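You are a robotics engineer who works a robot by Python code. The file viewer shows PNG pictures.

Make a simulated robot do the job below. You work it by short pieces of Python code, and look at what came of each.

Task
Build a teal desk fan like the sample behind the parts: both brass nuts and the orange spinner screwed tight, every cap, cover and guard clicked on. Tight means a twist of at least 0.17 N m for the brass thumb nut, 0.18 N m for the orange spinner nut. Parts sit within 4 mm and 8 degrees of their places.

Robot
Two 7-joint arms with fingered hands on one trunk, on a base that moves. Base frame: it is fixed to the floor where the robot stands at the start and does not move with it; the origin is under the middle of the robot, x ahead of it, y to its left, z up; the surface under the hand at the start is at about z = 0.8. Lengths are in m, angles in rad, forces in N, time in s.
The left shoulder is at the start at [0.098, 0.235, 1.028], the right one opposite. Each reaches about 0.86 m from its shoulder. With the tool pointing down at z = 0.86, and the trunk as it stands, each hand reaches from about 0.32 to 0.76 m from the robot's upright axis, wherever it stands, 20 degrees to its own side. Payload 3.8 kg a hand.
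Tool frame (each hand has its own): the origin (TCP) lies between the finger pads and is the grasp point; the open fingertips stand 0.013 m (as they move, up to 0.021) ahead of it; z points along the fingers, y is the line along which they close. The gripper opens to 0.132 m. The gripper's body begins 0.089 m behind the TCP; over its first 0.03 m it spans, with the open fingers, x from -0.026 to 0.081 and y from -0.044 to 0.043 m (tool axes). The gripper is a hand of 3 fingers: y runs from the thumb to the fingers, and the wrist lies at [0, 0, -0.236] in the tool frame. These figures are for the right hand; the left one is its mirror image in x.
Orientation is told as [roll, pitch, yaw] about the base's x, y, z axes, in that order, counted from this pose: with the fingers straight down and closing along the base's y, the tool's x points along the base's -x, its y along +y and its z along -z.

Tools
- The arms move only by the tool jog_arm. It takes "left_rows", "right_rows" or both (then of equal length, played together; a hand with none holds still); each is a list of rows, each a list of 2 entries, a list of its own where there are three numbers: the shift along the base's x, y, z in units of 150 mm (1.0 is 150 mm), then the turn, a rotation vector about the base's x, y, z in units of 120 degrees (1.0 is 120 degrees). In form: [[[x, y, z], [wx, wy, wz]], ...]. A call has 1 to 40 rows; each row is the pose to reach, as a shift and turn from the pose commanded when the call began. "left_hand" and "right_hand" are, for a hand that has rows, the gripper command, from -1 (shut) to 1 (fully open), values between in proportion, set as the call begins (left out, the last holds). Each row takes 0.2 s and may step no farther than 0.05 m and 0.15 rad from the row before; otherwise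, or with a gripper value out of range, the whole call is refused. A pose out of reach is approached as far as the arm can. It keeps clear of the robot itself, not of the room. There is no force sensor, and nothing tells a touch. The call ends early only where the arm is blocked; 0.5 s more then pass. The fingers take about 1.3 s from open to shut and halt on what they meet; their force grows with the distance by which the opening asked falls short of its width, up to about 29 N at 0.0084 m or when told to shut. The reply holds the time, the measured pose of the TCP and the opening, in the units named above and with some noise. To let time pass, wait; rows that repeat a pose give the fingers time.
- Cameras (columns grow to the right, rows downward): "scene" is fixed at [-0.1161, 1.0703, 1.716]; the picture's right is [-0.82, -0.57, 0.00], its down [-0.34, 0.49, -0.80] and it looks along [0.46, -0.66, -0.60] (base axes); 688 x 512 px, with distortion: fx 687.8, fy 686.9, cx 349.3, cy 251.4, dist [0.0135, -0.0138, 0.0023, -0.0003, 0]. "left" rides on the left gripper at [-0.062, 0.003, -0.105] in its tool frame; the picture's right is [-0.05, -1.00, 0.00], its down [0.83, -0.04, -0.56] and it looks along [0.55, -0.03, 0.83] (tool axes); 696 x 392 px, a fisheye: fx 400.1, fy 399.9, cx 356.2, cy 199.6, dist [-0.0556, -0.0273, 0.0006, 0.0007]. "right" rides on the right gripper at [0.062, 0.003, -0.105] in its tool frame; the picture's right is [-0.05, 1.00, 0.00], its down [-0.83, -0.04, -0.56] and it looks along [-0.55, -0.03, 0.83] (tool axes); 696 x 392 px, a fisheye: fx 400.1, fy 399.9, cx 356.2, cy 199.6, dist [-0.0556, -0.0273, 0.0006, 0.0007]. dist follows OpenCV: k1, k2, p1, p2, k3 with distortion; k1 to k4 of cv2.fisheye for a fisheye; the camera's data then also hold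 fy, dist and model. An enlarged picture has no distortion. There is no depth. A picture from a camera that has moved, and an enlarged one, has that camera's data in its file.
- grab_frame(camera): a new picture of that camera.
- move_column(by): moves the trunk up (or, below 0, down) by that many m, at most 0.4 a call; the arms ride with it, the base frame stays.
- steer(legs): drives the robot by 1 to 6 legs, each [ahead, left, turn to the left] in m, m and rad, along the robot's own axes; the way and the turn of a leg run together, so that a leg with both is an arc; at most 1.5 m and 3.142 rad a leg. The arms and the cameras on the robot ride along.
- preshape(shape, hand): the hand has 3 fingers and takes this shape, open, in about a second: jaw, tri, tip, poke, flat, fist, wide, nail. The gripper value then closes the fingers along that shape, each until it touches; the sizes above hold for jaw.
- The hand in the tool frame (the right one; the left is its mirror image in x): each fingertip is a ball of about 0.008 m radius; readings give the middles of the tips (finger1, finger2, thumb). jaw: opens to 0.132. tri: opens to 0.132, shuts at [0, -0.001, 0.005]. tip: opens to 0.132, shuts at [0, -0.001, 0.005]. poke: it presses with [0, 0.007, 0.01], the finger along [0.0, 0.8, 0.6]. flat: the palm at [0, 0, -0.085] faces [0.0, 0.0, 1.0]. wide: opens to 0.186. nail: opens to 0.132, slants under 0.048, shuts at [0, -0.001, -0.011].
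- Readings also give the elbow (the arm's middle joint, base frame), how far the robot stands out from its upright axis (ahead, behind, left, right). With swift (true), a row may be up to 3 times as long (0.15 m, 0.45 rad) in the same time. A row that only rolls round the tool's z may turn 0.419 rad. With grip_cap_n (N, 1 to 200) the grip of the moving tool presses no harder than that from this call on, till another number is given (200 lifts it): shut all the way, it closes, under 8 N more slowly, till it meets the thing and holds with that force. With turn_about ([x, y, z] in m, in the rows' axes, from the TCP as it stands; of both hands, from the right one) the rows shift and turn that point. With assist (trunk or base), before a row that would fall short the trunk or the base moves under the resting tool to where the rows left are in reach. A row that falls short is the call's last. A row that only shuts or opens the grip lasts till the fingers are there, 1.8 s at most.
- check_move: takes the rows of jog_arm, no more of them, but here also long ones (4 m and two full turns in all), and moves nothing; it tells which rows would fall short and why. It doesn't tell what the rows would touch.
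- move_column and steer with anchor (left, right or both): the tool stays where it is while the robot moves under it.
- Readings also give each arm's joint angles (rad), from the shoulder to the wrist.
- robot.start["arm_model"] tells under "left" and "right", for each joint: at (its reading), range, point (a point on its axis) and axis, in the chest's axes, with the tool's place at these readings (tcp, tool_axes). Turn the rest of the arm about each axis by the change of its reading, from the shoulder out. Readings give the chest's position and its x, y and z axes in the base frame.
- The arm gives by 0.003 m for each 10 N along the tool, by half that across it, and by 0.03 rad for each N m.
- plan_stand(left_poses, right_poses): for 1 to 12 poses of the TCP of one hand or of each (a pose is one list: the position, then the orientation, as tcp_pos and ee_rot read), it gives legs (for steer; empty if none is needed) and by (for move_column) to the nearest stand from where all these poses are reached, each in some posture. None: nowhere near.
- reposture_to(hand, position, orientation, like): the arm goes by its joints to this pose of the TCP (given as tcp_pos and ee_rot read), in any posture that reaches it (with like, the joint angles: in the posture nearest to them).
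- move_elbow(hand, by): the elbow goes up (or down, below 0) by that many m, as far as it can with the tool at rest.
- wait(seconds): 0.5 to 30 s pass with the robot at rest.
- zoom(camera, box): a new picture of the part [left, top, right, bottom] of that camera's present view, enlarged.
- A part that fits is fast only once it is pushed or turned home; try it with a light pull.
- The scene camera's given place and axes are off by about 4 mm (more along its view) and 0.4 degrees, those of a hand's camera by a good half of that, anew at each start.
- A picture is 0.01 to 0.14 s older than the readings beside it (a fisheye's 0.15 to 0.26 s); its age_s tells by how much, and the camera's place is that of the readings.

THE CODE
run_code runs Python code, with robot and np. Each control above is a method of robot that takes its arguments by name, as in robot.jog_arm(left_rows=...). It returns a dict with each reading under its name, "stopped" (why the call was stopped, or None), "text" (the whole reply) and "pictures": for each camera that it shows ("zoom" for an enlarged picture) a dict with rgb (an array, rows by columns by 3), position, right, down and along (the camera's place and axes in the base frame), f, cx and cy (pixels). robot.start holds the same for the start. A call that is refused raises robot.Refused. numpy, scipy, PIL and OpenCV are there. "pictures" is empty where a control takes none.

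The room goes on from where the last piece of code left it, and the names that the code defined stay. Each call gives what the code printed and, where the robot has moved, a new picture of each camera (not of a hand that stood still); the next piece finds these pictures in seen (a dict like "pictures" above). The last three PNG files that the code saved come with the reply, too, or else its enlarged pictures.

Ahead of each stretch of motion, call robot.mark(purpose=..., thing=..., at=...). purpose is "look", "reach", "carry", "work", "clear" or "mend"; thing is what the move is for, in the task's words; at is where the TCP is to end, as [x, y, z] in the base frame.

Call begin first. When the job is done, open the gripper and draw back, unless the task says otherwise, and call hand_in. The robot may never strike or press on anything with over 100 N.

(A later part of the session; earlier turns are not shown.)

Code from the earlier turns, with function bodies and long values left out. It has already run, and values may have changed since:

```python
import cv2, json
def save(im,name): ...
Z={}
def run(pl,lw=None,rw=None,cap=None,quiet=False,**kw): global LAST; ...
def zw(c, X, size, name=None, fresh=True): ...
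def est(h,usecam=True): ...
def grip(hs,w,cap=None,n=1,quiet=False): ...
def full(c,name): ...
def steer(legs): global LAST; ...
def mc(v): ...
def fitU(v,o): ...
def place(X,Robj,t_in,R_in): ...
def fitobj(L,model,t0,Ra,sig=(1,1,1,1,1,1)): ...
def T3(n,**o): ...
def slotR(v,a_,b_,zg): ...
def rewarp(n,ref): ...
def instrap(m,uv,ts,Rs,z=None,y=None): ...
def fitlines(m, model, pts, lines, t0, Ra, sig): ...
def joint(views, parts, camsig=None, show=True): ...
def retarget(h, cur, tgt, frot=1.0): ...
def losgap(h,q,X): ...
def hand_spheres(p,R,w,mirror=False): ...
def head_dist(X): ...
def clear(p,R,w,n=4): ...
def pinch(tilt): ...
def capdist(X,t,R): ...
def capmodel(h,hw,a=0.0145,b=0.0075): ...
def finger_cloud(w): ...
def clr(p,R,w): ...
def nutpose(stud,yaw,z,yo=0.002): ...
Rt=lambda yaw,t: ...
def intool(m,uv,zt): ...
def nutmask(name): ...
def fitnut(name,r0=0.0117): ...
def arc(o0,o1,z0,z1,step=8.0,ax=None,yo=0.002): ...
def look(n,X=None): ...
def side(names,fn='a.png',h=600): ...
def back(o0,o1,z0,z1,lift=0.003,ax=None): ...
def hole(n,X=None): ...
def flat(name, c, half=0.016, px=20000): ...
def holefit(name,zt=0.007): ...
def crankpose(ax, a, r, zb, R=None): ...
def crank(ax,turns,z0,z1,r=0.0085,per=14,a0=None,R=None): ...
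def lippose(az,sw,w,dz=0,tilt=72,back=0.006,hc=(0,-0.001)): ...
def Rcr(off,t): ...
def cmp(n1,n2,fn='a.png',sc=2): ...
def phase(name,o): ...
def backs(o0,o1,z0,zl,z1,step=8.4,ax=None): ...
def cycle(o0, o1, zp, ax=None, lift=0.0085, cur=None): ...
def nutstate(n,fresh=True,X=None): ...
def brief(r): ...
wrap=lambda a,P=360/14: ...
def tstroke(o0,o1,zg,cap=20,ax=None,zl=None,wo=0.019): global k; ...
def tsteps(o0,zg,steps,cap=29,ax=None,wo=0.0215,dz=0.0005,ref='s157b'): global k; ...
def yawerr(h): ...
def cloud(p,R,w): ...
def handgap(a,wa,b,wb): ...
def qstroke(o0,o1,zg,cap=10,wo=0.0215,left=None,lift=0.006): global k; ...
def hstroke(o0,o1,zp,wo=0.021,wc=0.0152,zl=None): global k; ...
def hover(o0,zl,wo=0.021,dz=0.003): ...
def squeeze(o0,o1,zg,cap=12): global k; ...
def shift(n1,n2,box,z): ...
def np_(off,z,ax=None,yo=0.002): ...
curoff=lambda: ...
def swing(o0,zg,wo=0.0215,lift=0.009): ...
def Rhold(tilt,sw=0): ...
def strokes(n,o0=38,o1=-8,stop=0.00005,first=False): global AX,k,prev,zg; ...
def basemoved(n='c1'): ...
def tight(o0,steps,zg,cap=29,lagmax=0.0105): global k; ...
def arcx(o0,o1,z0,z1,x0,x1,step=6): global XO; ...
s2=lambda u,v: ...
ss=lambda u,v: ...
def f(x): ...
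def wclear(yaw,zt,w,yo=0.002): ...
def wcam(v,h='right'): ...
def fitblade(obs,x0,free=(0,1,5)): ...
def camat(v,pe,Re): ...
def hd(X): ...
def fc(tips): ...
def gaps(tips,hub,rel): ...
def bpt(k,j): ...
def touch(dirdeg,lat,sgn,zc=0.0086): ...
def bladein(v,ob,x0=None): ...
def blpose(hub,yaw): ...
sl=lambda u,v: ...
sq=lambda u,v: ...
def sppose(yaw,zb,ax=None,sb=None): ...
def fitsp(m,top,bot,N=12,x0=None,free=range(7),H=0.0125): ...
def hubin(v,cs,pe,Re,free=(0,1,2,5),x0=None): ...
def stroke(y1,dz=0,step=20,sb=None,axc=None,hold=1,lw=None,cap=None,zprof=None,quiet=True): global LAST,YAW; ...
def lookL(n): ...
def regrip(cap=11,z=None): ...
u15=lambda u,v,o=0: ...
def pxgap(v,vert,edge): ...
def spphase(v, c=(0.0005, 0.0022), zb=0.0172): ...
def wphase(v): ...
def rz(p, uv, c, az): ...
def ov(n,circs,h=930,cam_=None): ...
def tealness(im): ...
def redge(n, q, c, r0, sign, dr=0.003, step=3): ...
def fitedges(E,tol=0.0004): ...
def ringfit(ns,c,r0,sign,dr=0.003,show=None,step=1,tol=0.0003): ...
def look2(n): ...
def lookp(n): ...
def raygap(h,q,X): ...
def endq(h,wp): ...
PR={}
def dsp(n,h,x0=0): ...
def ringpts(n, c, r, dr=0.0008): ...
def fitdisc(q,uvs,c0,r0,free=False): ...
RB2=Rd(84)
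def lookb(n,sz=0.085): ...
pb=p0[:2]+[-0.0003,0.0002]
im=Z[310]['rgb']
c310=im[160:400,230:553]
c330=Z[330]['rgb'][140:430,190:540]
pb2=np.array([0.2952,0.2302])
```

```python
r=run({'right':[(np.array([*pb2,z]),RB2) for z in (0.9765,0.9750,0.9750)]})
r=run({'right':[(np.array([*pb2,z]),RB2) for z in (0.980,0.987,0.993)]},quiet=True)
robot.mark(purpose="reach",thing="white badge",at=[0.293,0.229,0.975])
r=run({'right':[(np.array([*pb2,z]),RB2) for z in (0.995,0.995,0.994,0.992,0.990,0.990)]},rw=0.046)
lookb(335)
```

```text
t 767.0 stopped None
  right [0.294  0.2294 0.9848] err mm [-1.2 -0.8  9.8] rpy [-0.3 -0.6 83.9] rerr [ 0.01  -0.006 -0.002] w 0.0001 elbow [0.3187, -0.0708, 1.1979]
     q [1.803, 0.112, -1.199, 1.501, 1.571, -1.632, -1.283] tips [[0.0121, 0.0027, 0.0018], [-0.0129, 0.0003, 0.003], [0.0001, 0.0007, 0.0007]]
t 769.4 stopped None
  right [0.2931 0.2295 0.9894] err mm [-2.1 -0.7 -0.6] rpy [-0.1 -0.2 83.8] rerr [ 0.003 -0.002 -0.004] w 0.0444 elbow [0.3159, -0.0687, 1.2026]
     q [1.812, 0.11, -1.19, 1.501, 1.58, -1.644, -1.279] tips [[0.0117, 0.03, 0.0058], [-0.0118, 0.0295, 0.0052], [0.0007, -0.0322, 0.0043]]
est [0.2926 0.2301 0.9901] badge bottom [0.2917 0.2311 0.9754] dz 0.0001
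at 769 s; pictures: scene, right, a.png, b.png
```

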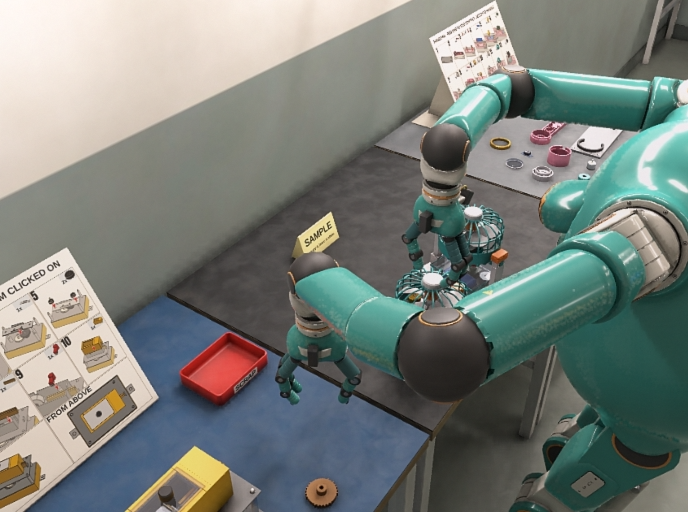

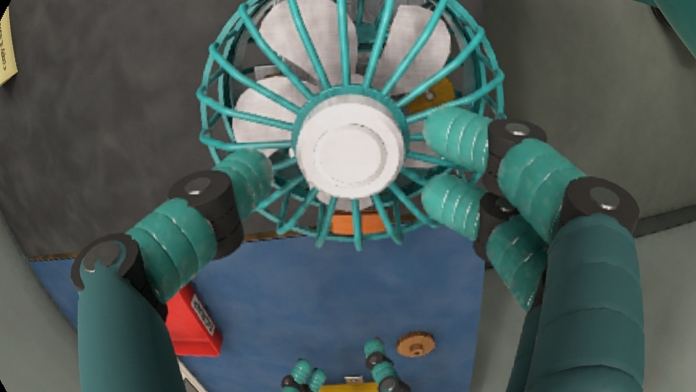

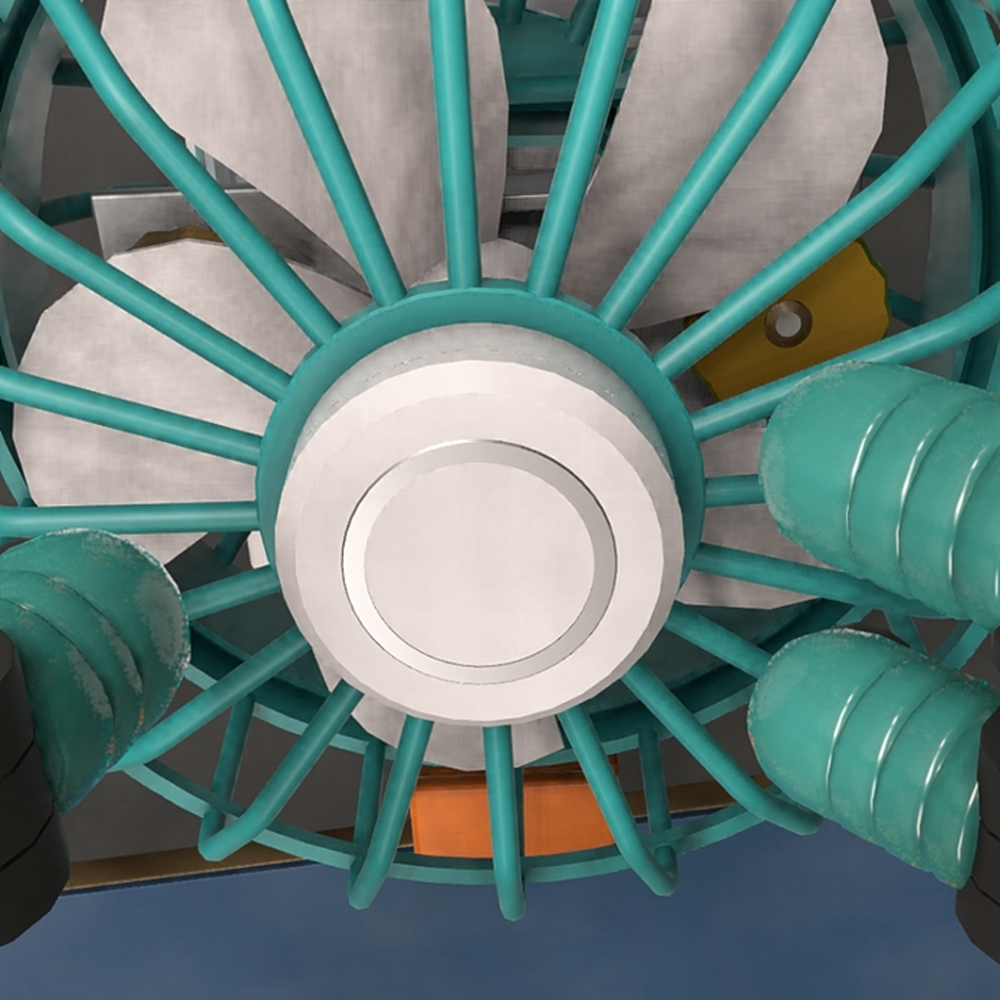

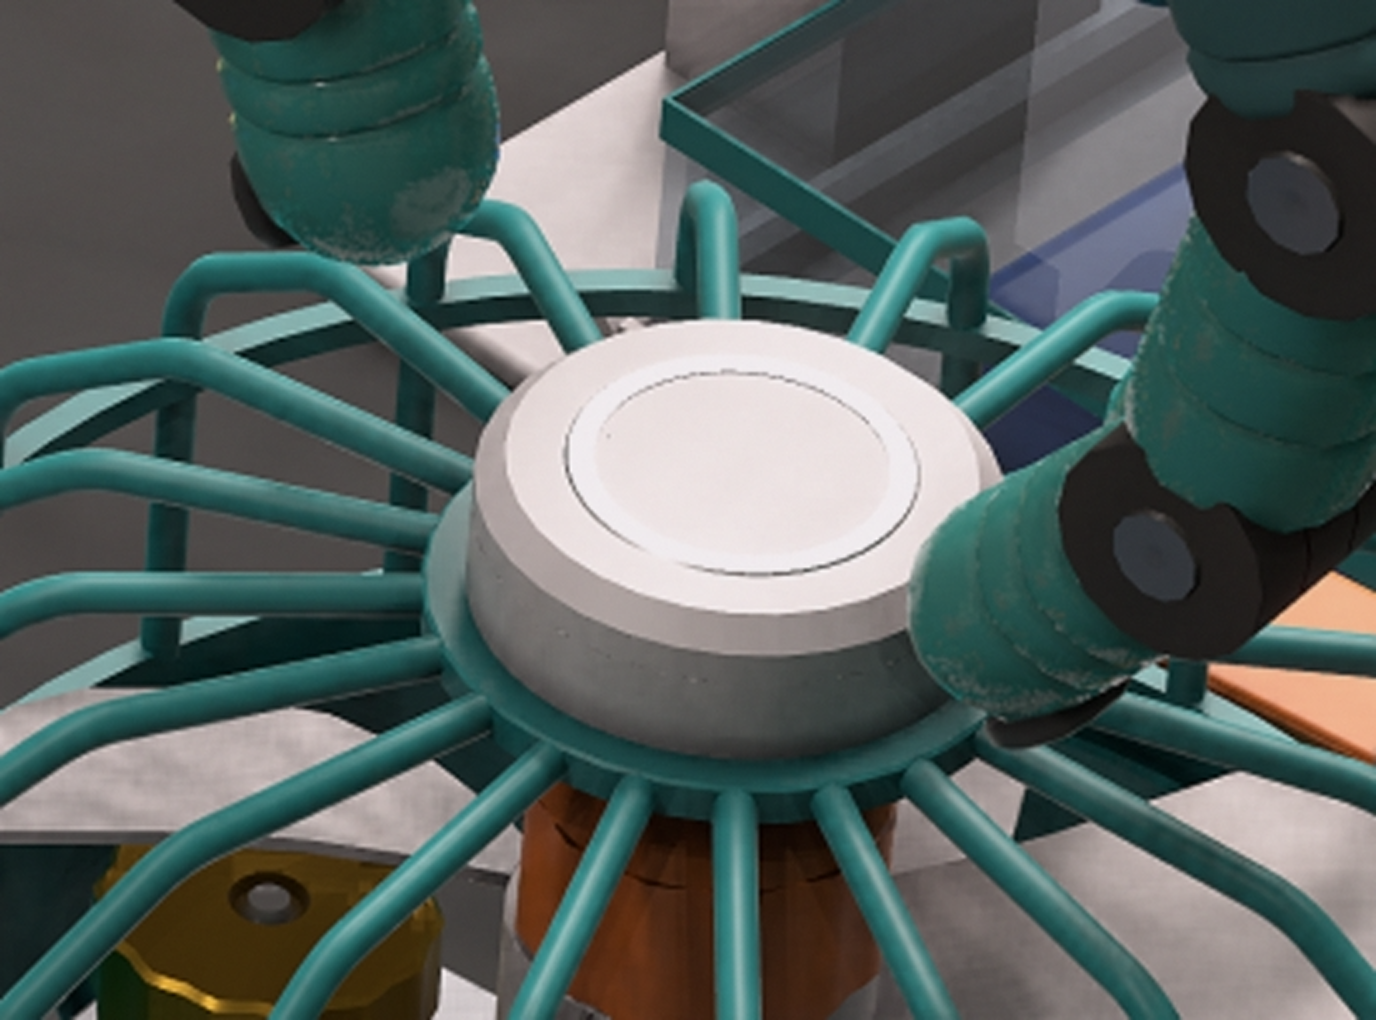

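```python
pb3=np.array([0.2955,0.2292])
r=run({'right':[(np.array([*pb3,z]),RB2) for z in (0.986,0.981,0.9775,0.9762,0.9762)]},rw=0.042,quiet=True)
r=grip(['right'],0.024,cap=10,n=2)
robot.mark(purpose="work",thing="white badge",at=[0.293,0.229,0.978])
zw('right',[0.292,0.230,0.95],0.16,337); PR[337]=est('right'); zw('scene',[0.292,0.230,0.945],0.16,338); print(PR[337][0])
r=run({'right':[(np.array([*pb3,z]),RB2) for z in (0.9775,0.9788,0.9788,0.9788)]})
zw('right',[0.292,0.230,0.95],0.16,339); PR[339]=est('right'); zw('scene',[0.292,0.230,0.945],0.16,340); print(PR[339][0])
side([337,339],'a.png',930); side([338,340],'b.png',690)
```

```text
t 772.3 stopped None
  right [0.2938 0.2293 0.977 ] err mm [-1.7  0.1  0.8] rpy [ 0.1 -0.3 83.7] rerr [ 0.006  0.    -0.005] w 0.0317 elbow [0.3187, -0.0666, 1.1947]
     q [1.789, 0.108, -1.208, 1.504, 1.56, -1.628, -1.279] tips [[0.0115, 0.0213, 0.0044], [-0.0115, 0.022, 0.0035], [0.0004, -0.0224, 0.0027]]
[0.2935 0.2296 0.9773]
t 773.2 stopped None
  right [0.2932 0.2283 0.9782] err mm [-2.3 -0.9 -0.6] rpy [-0.1 -0.2 83.8] rerr [ 0.003 -0.002 -0.004] w 0.0304 elbow [0.3182, -0.0676, 1.1956]
     q [1.792, 0.108, -1.206, 1.506, 1.56, -1.63, -1.279] tips [[0.0115, 0.0213, 0.0044], [-0.0122, 0.0221, 0.0045], [0.0004, -0.0235, 0.0048]]
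[0.2934 0.2292 0.9786]
at 773 s; pictures: scene, right, a.png, b.png
```

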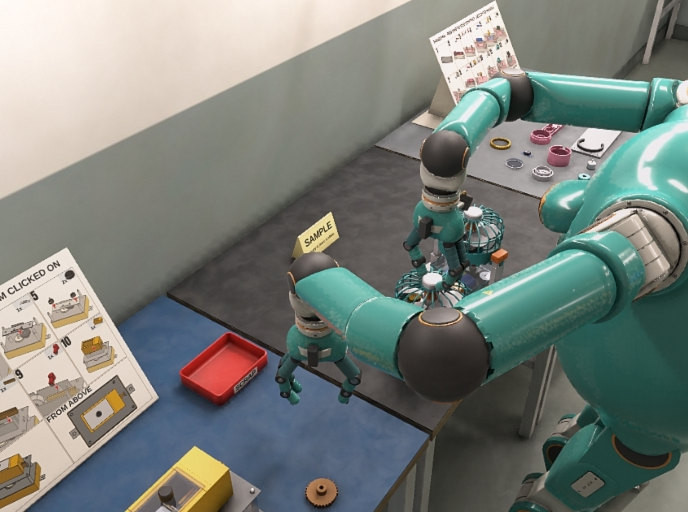

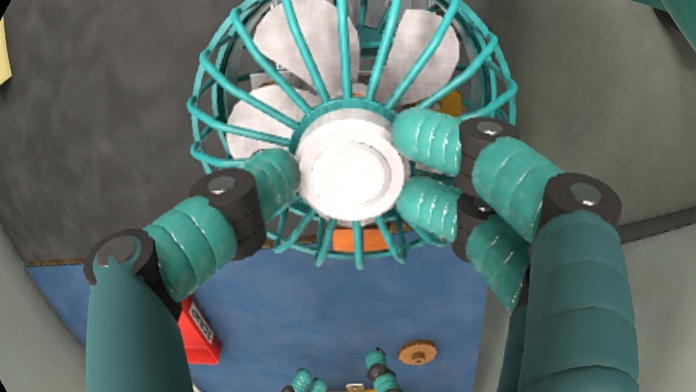

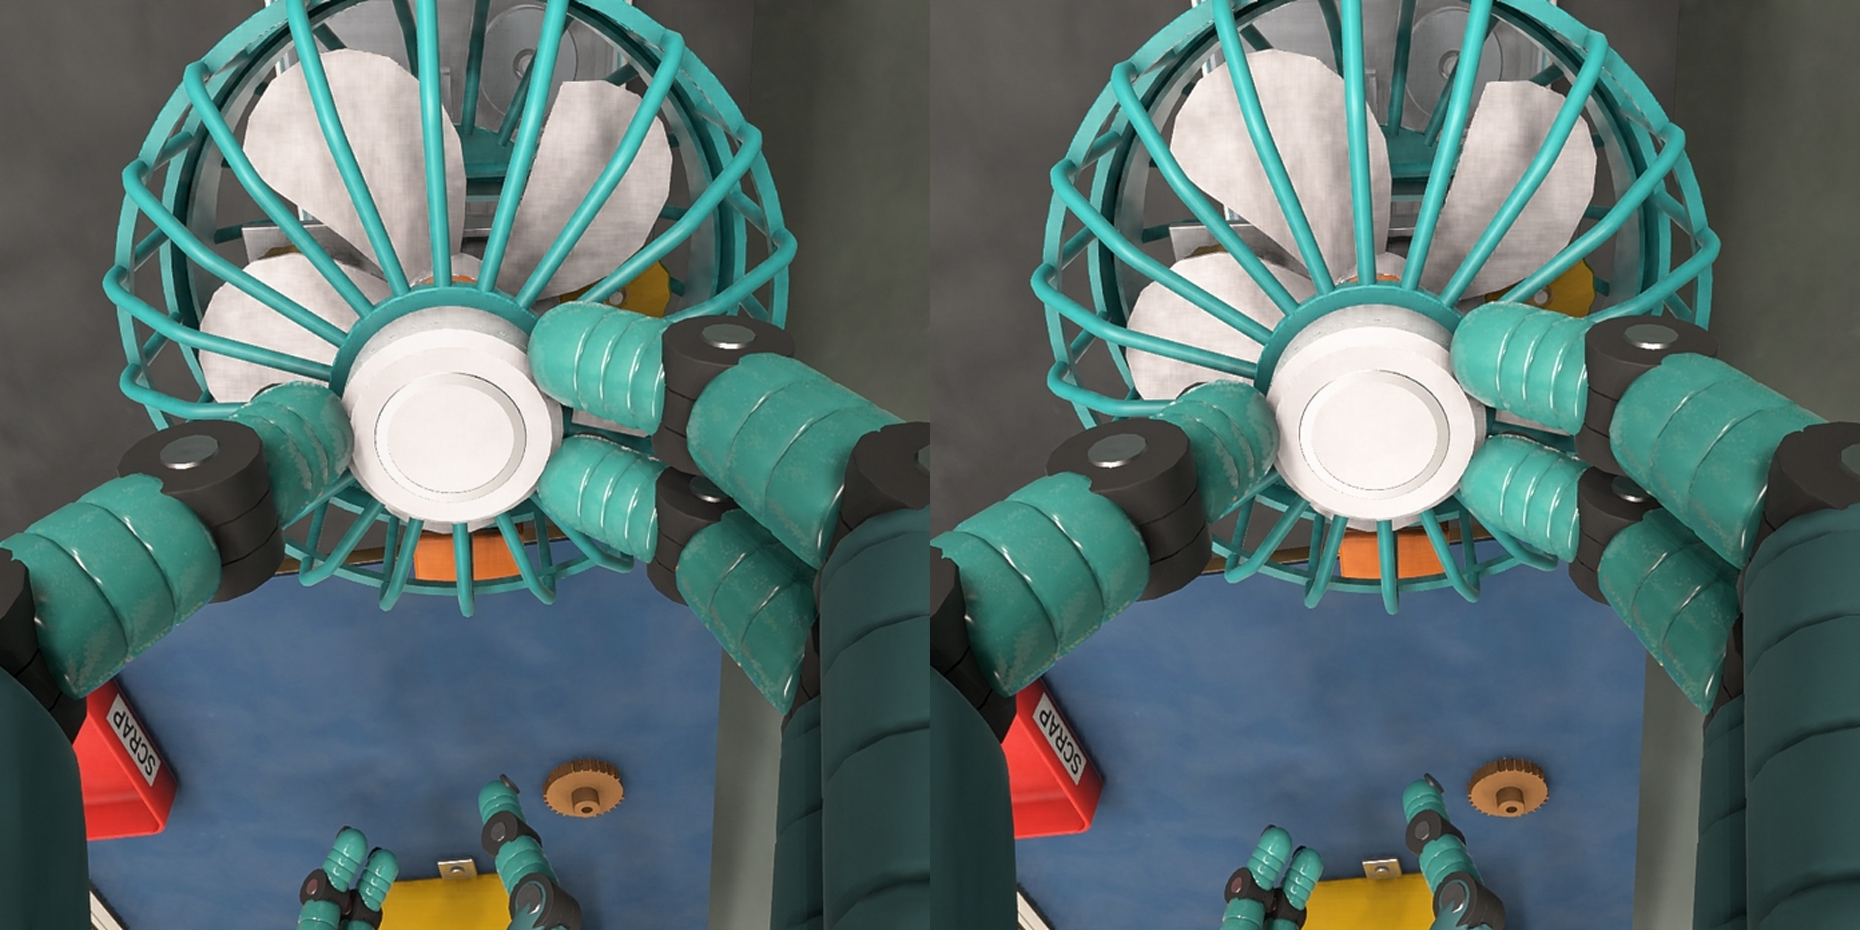

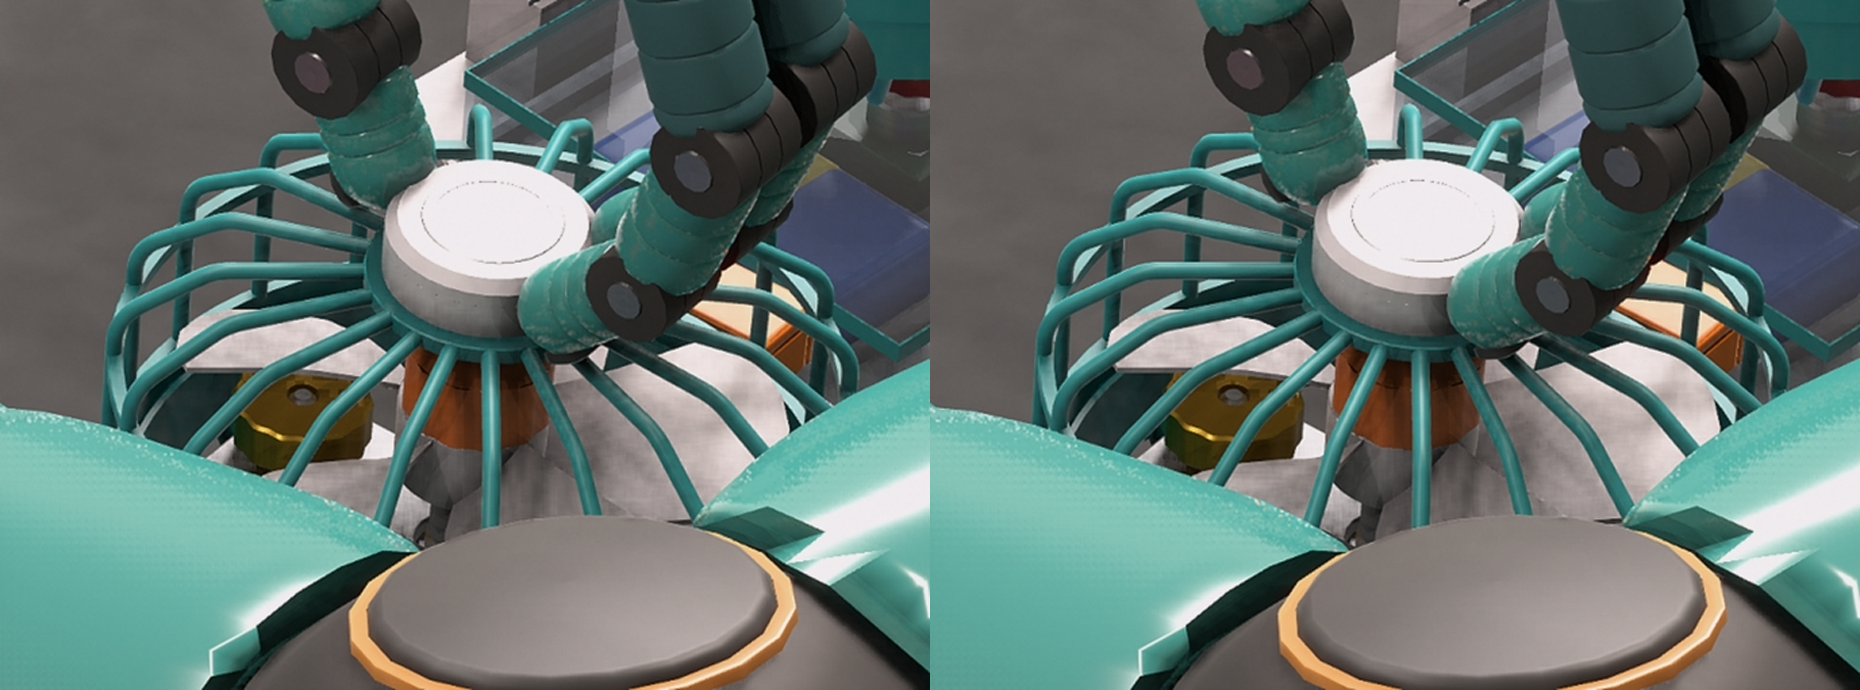

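```python
r=run({'right':[(np.array([*pb3,z]),RB2) for z in (0.9798,0.9808,0.9808,0.9808)]})
zw('right',[0.292,0.230,0.95],0.16,341); PR[341]=est('right'); zw('scene',[0.292,0.230,0.945],0.16,342); print(PR[341][0])
side([339,341],'a.png',930); side([340,342],'b.png',690)
def shift(n0,n1,box):
    l,t,r_,b=box; A=cv2.cvtColor(Z[n0]['rgb'],cv2.COLOR_RGB2GRAY).astype(np.float32)[t:b,l:r_]; B=cv2.cvtColor(Z[n1]['rgb'],cv2.COLOR_RGB2GRAY).astype(np.float32)[t:b,l:r_]
    W=np.eye(2,3,dtype=np.float32)
    try: cv2.findTransformECC(A,B,W,cv2.MOTION_TRANSLATION)
    except Exception as e: return None
    return np.round(W[:,2],2)
for nm,bx in dict(badge=(310,125,420,200),wires=(120,140,250,210),nut=(185,285,260,335),spinner=(305,275,400,330),cap=(560,215,595,270),sample=(350,20,440,80)).items(): print(nm,shift(338,340,bx),shift(338,342,bx))
```

```text
t 774.4 stopped None
  right [0.295  0.2297 0.9805] err mm [-0.5  0.5 -0.3] rpy [ 0.  -0.2 83.8] rerr [ 0.003 -0.    -0.004] w 0.0278 elbow [0.3167, -0.068, 1.1961]
     q [1.796, 0.108, -1.201, 1.501, 1.566, -1.635, -1.283] tips [[0.0116, 0.0176, 0.0041], [-0.0121, 0.0201, 0.0049], [-0.0005, -0.0223, 0.0029]]
[0.2944 0.2304 0.9814]
badge [ 0.27 -1.2 ] [ 1.22 -1.67]
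wires [ 0.48 -0.16] [-2.07  0.78]
nut [-0.12 -0.29] [-3.82  0.43]
spinner [ 0.06 -0.69] [-3.45 -0.8 ]
cap [ 0.76 -0.72] [-1.84 -0.96]
sample [ 0.04 -0.03] [-0.12  0.02]
at 774 s; pictures: scene, right, a.png, b.png
```

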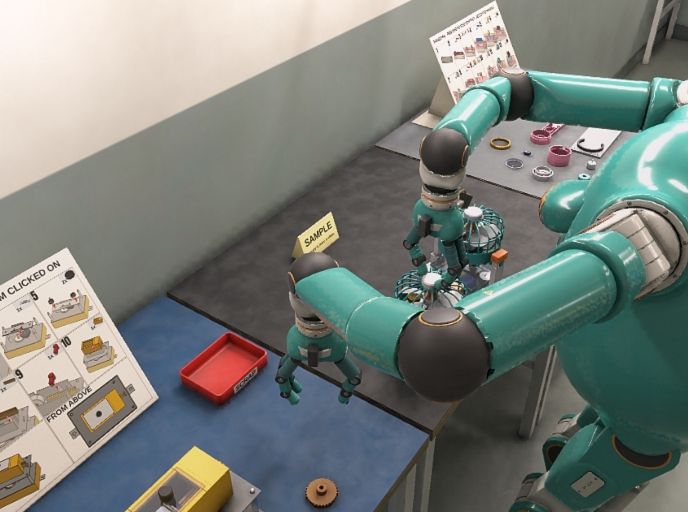

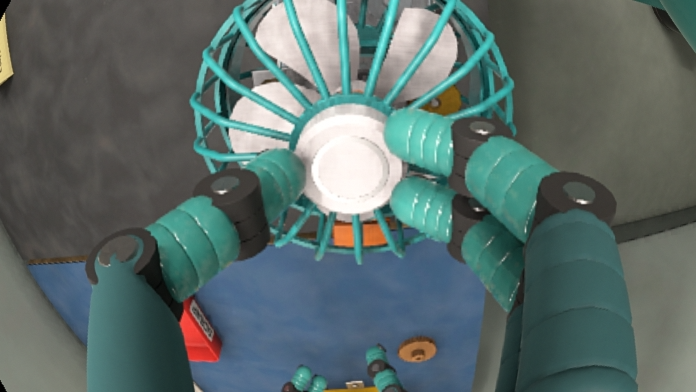

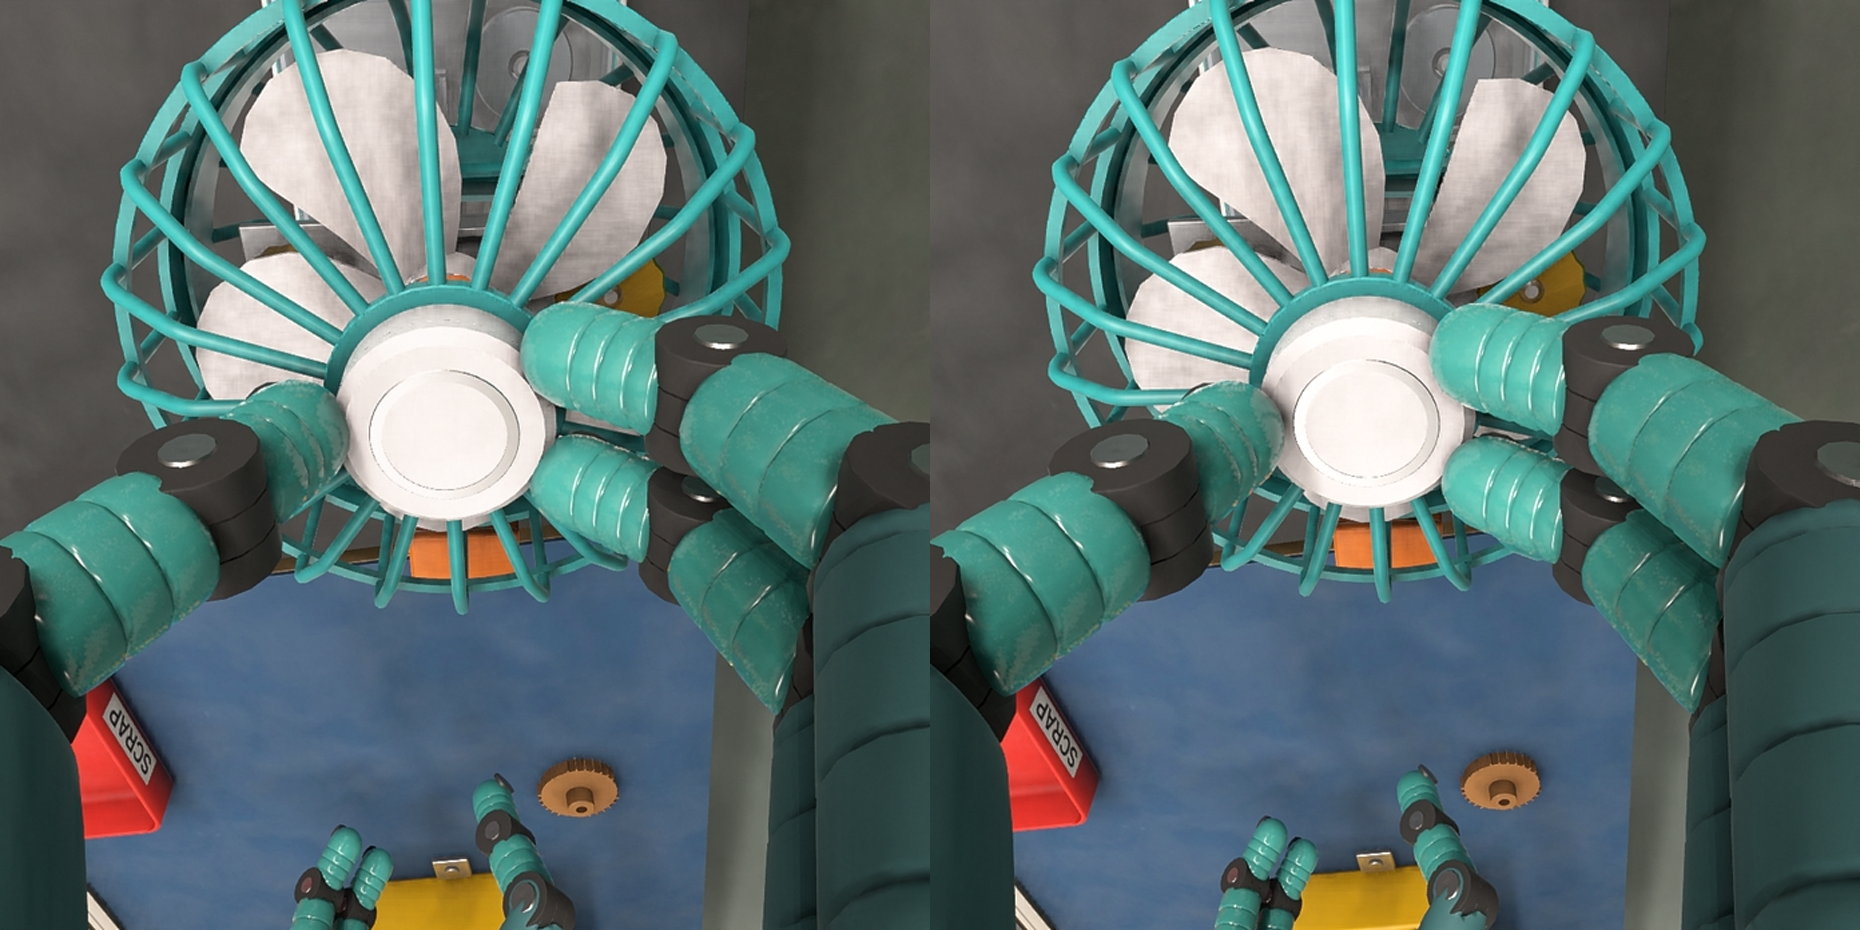

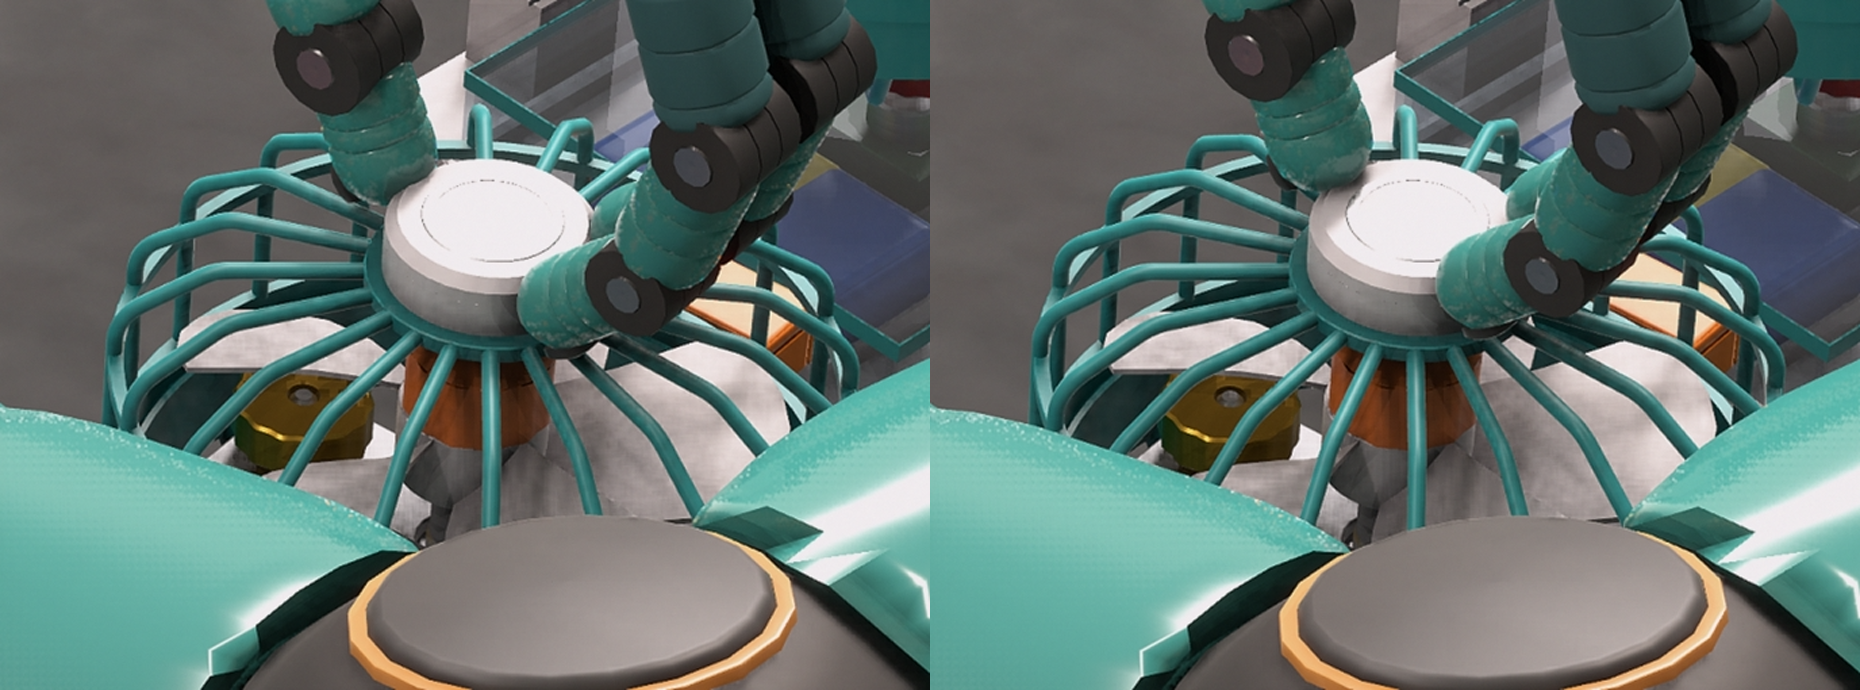

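```python
robot.mark(purpose="reach",thing="front guard",at=[0.296,0.230,0.943])
pg=np.array([0.2966,0.2294])
r=run({'right':[(np.array([*pb3,0.984]),RB2),(np.array([*pb3,0.988]),RB2),(np.array([*pg,0.989]),RB2),(np.array([*pg,0.989]),RB2),(np.array([*pg,0.986]),RB2),(np.array([*pg,0.980]),RB2),(np.array([*pg,0.971]),RB2),(np.array([*pg,0.962]),RB2),(np.array([*pg,0.957]),RB2),(np.array([*pg,0.957]),RB2)]},rw=0.132)
full('right',343); PR[343]=est('right'); print(PR[343][0]); zw('scene',[0.292,0.230,0.945],0.19,344)
side([343],'a.png',784); side([344],'b.png',1020)
```

```text
t 776.5 stopped None
  right [0.2948 0.2294 0.9566] err mm [-1.8  0.  -0.4] rpy [ 0.  -0.2 83.8] rerr [ 0.003 -0.    -0.004] w 0.1311 elbow [0.3182, -0.0711, 1.1887]
     q [1.772, 0.105, -1.251, 1.503, 1.543, -1.588, -1.285] tips [[0.0117, 0.0743, 0.0054], [-0.0118, 0.0743, 0.0048], [-0.0002, -0.0749, 0.004]]
[0.2951 0.2297 0.9573]
at 777 s; pictures: scene, right, a.png, b.png
```

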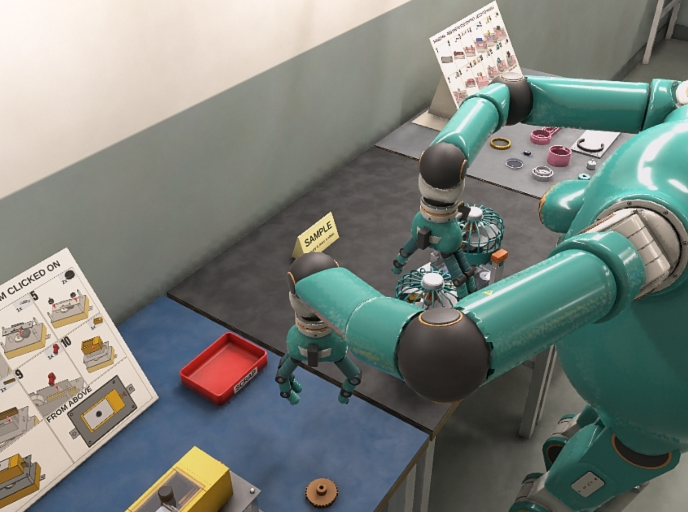

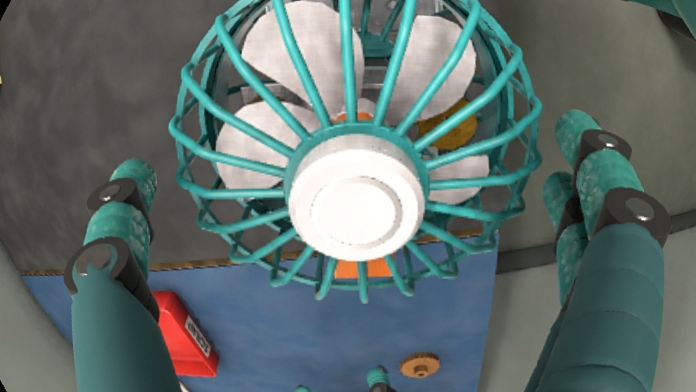

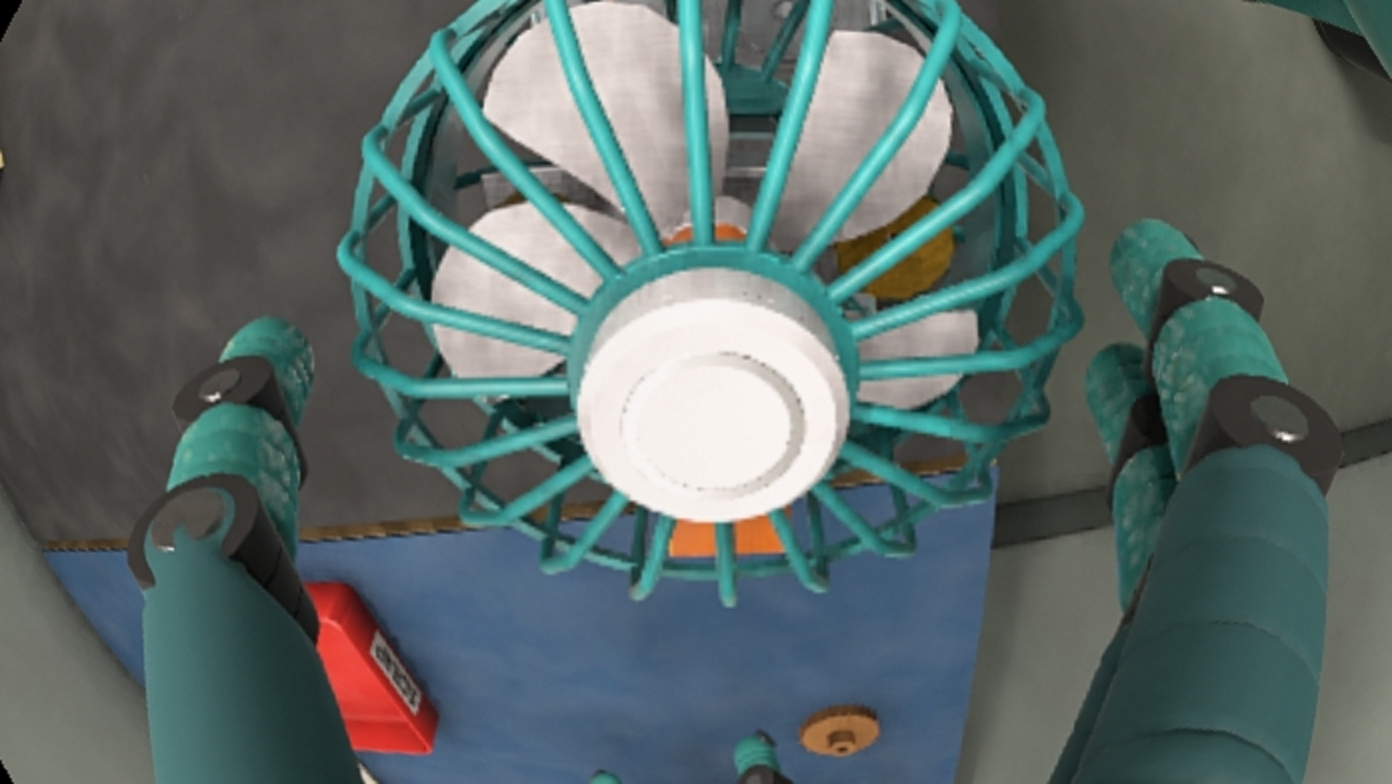

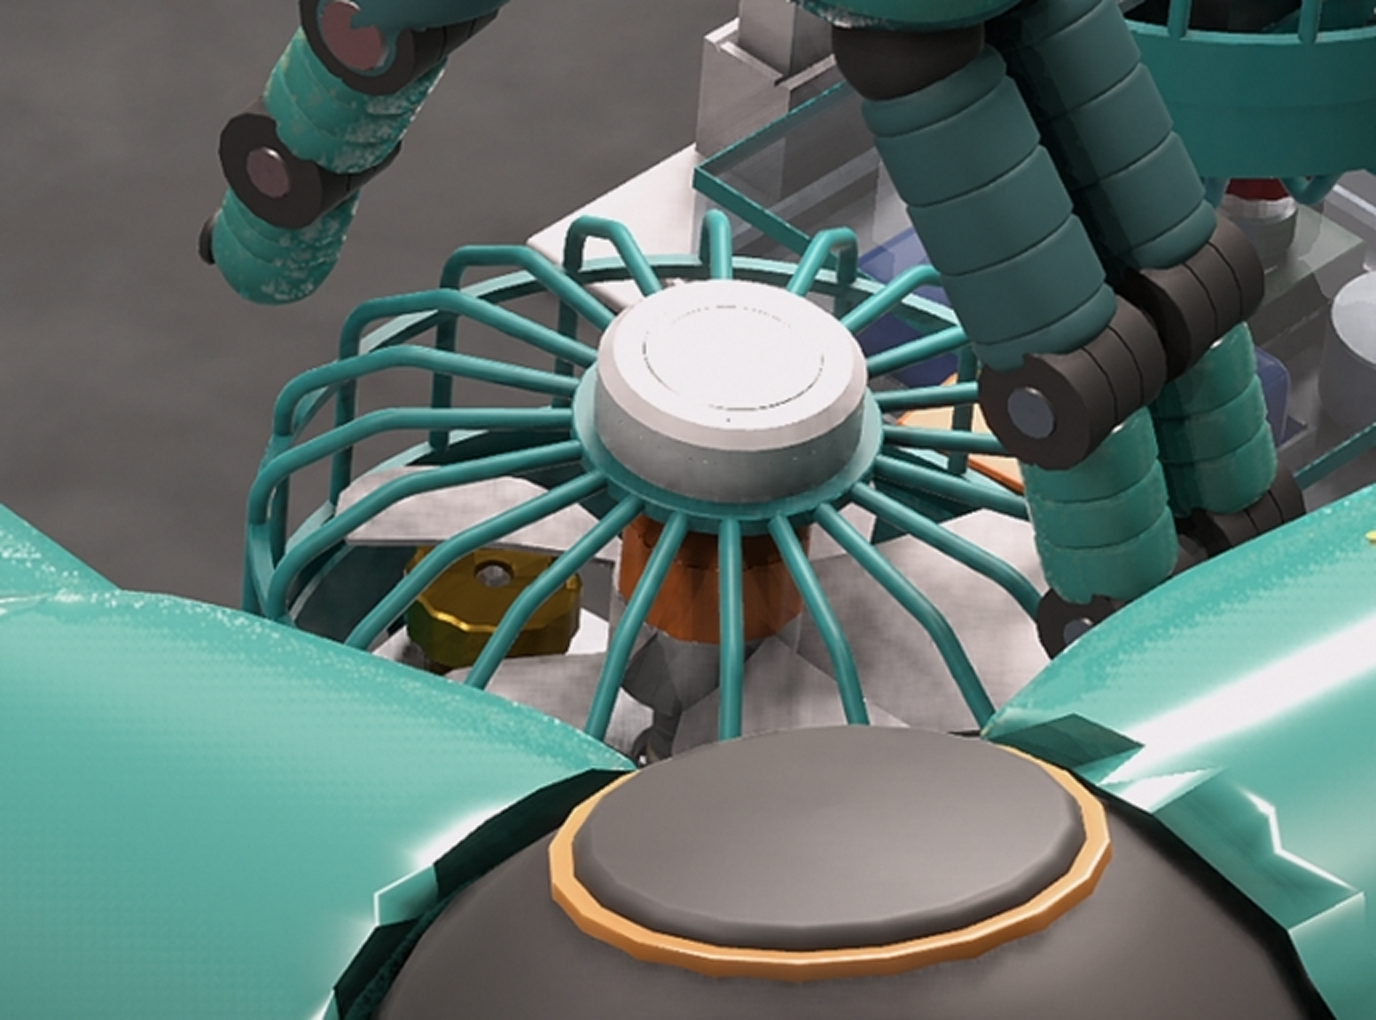

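```python
pg=np.array([0.2972,0.2294])
r=run({'right':[(np.array([*pg,z]),RB2) for z in (0.951,0.945,0.9415,0.9415)]},quiet=True)
r=grip(['right'],0.115,cap=9,n=2)
robot.mark(purpose="work",thing="front guard",at=[0.296,0.230,0.944])
full('right',345); PR[345]=est('right'); zw('scene',[0.292,0.230,0.945],0.16,346); print(PR[345][0])
r=run({'right':[(np.array([*pg,z]),RB2) for z in (0.9428,0.944,0.944,0.944)]})
full('right',347); PR[347]=est('right'); zw('scene',[0.292,0.230,0.945],0.16,348); print(PR[347][0])
side([345,347],'a.png',520); side([346,348],'b.png',690)
BX=dict(badge=(310,125,420,200),wires=(130,120,280,190),nutpin=(208,280,238,305),spinner=(310,300,350,335),sample=(350,20,440,80))
for nm,bx in BX.items(): print(nm,shift(346,348,bx))
```

```text
t 778.9 stopped None
  right [0.2931 0.2304 0.9403] err mm [-4.1  1.  -1.2] rpy [-0.1 -0.2 83.7] rerr [ 0.004 -0.002 -0.006] w 0.1156 elbow [0.3173, -0.0671, 1.1828]
     q [1.747, 0.094, -1.274, 1.499, 1.518, -1.569, -1.283] tips [[0.0123, 0.0652, 0.0057], [-0.0124, 0.0641, 0.0057], [-0.0005, -0.0688, 0.0046]]
[0.2944 0.2306 0.941 ]
t 780.2 stopped None
  right [0.2948 0.2289 0.9426] err mm [-2.4 -0.5 -1.4] rpy [ 0.  -0.2 83.7] rerr [ 0.004 -0.    -0.006] w 0.1138 elbow [0.3163, -0.069, 1.1808]
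     q [1.747, 0.098, -1.272, 1.501, 1.52, -1.571, -1.285] tips [[0.0123, 0.0652, 0.0057], [-0.0125, 0.064, 0.0046], [0.0001, -0.0675, 0.0038]]
[0.2955 0.2292 0.9426]
badge [-5.29 -3.96]
wires [-3.71 -1.17]
nutpin [-3.05 -0.66]
spinner [-3.7  -3.07]
sample [ 0.23 -0.13]
at 780 s; pictures: scene, right, a.png, b.png
```

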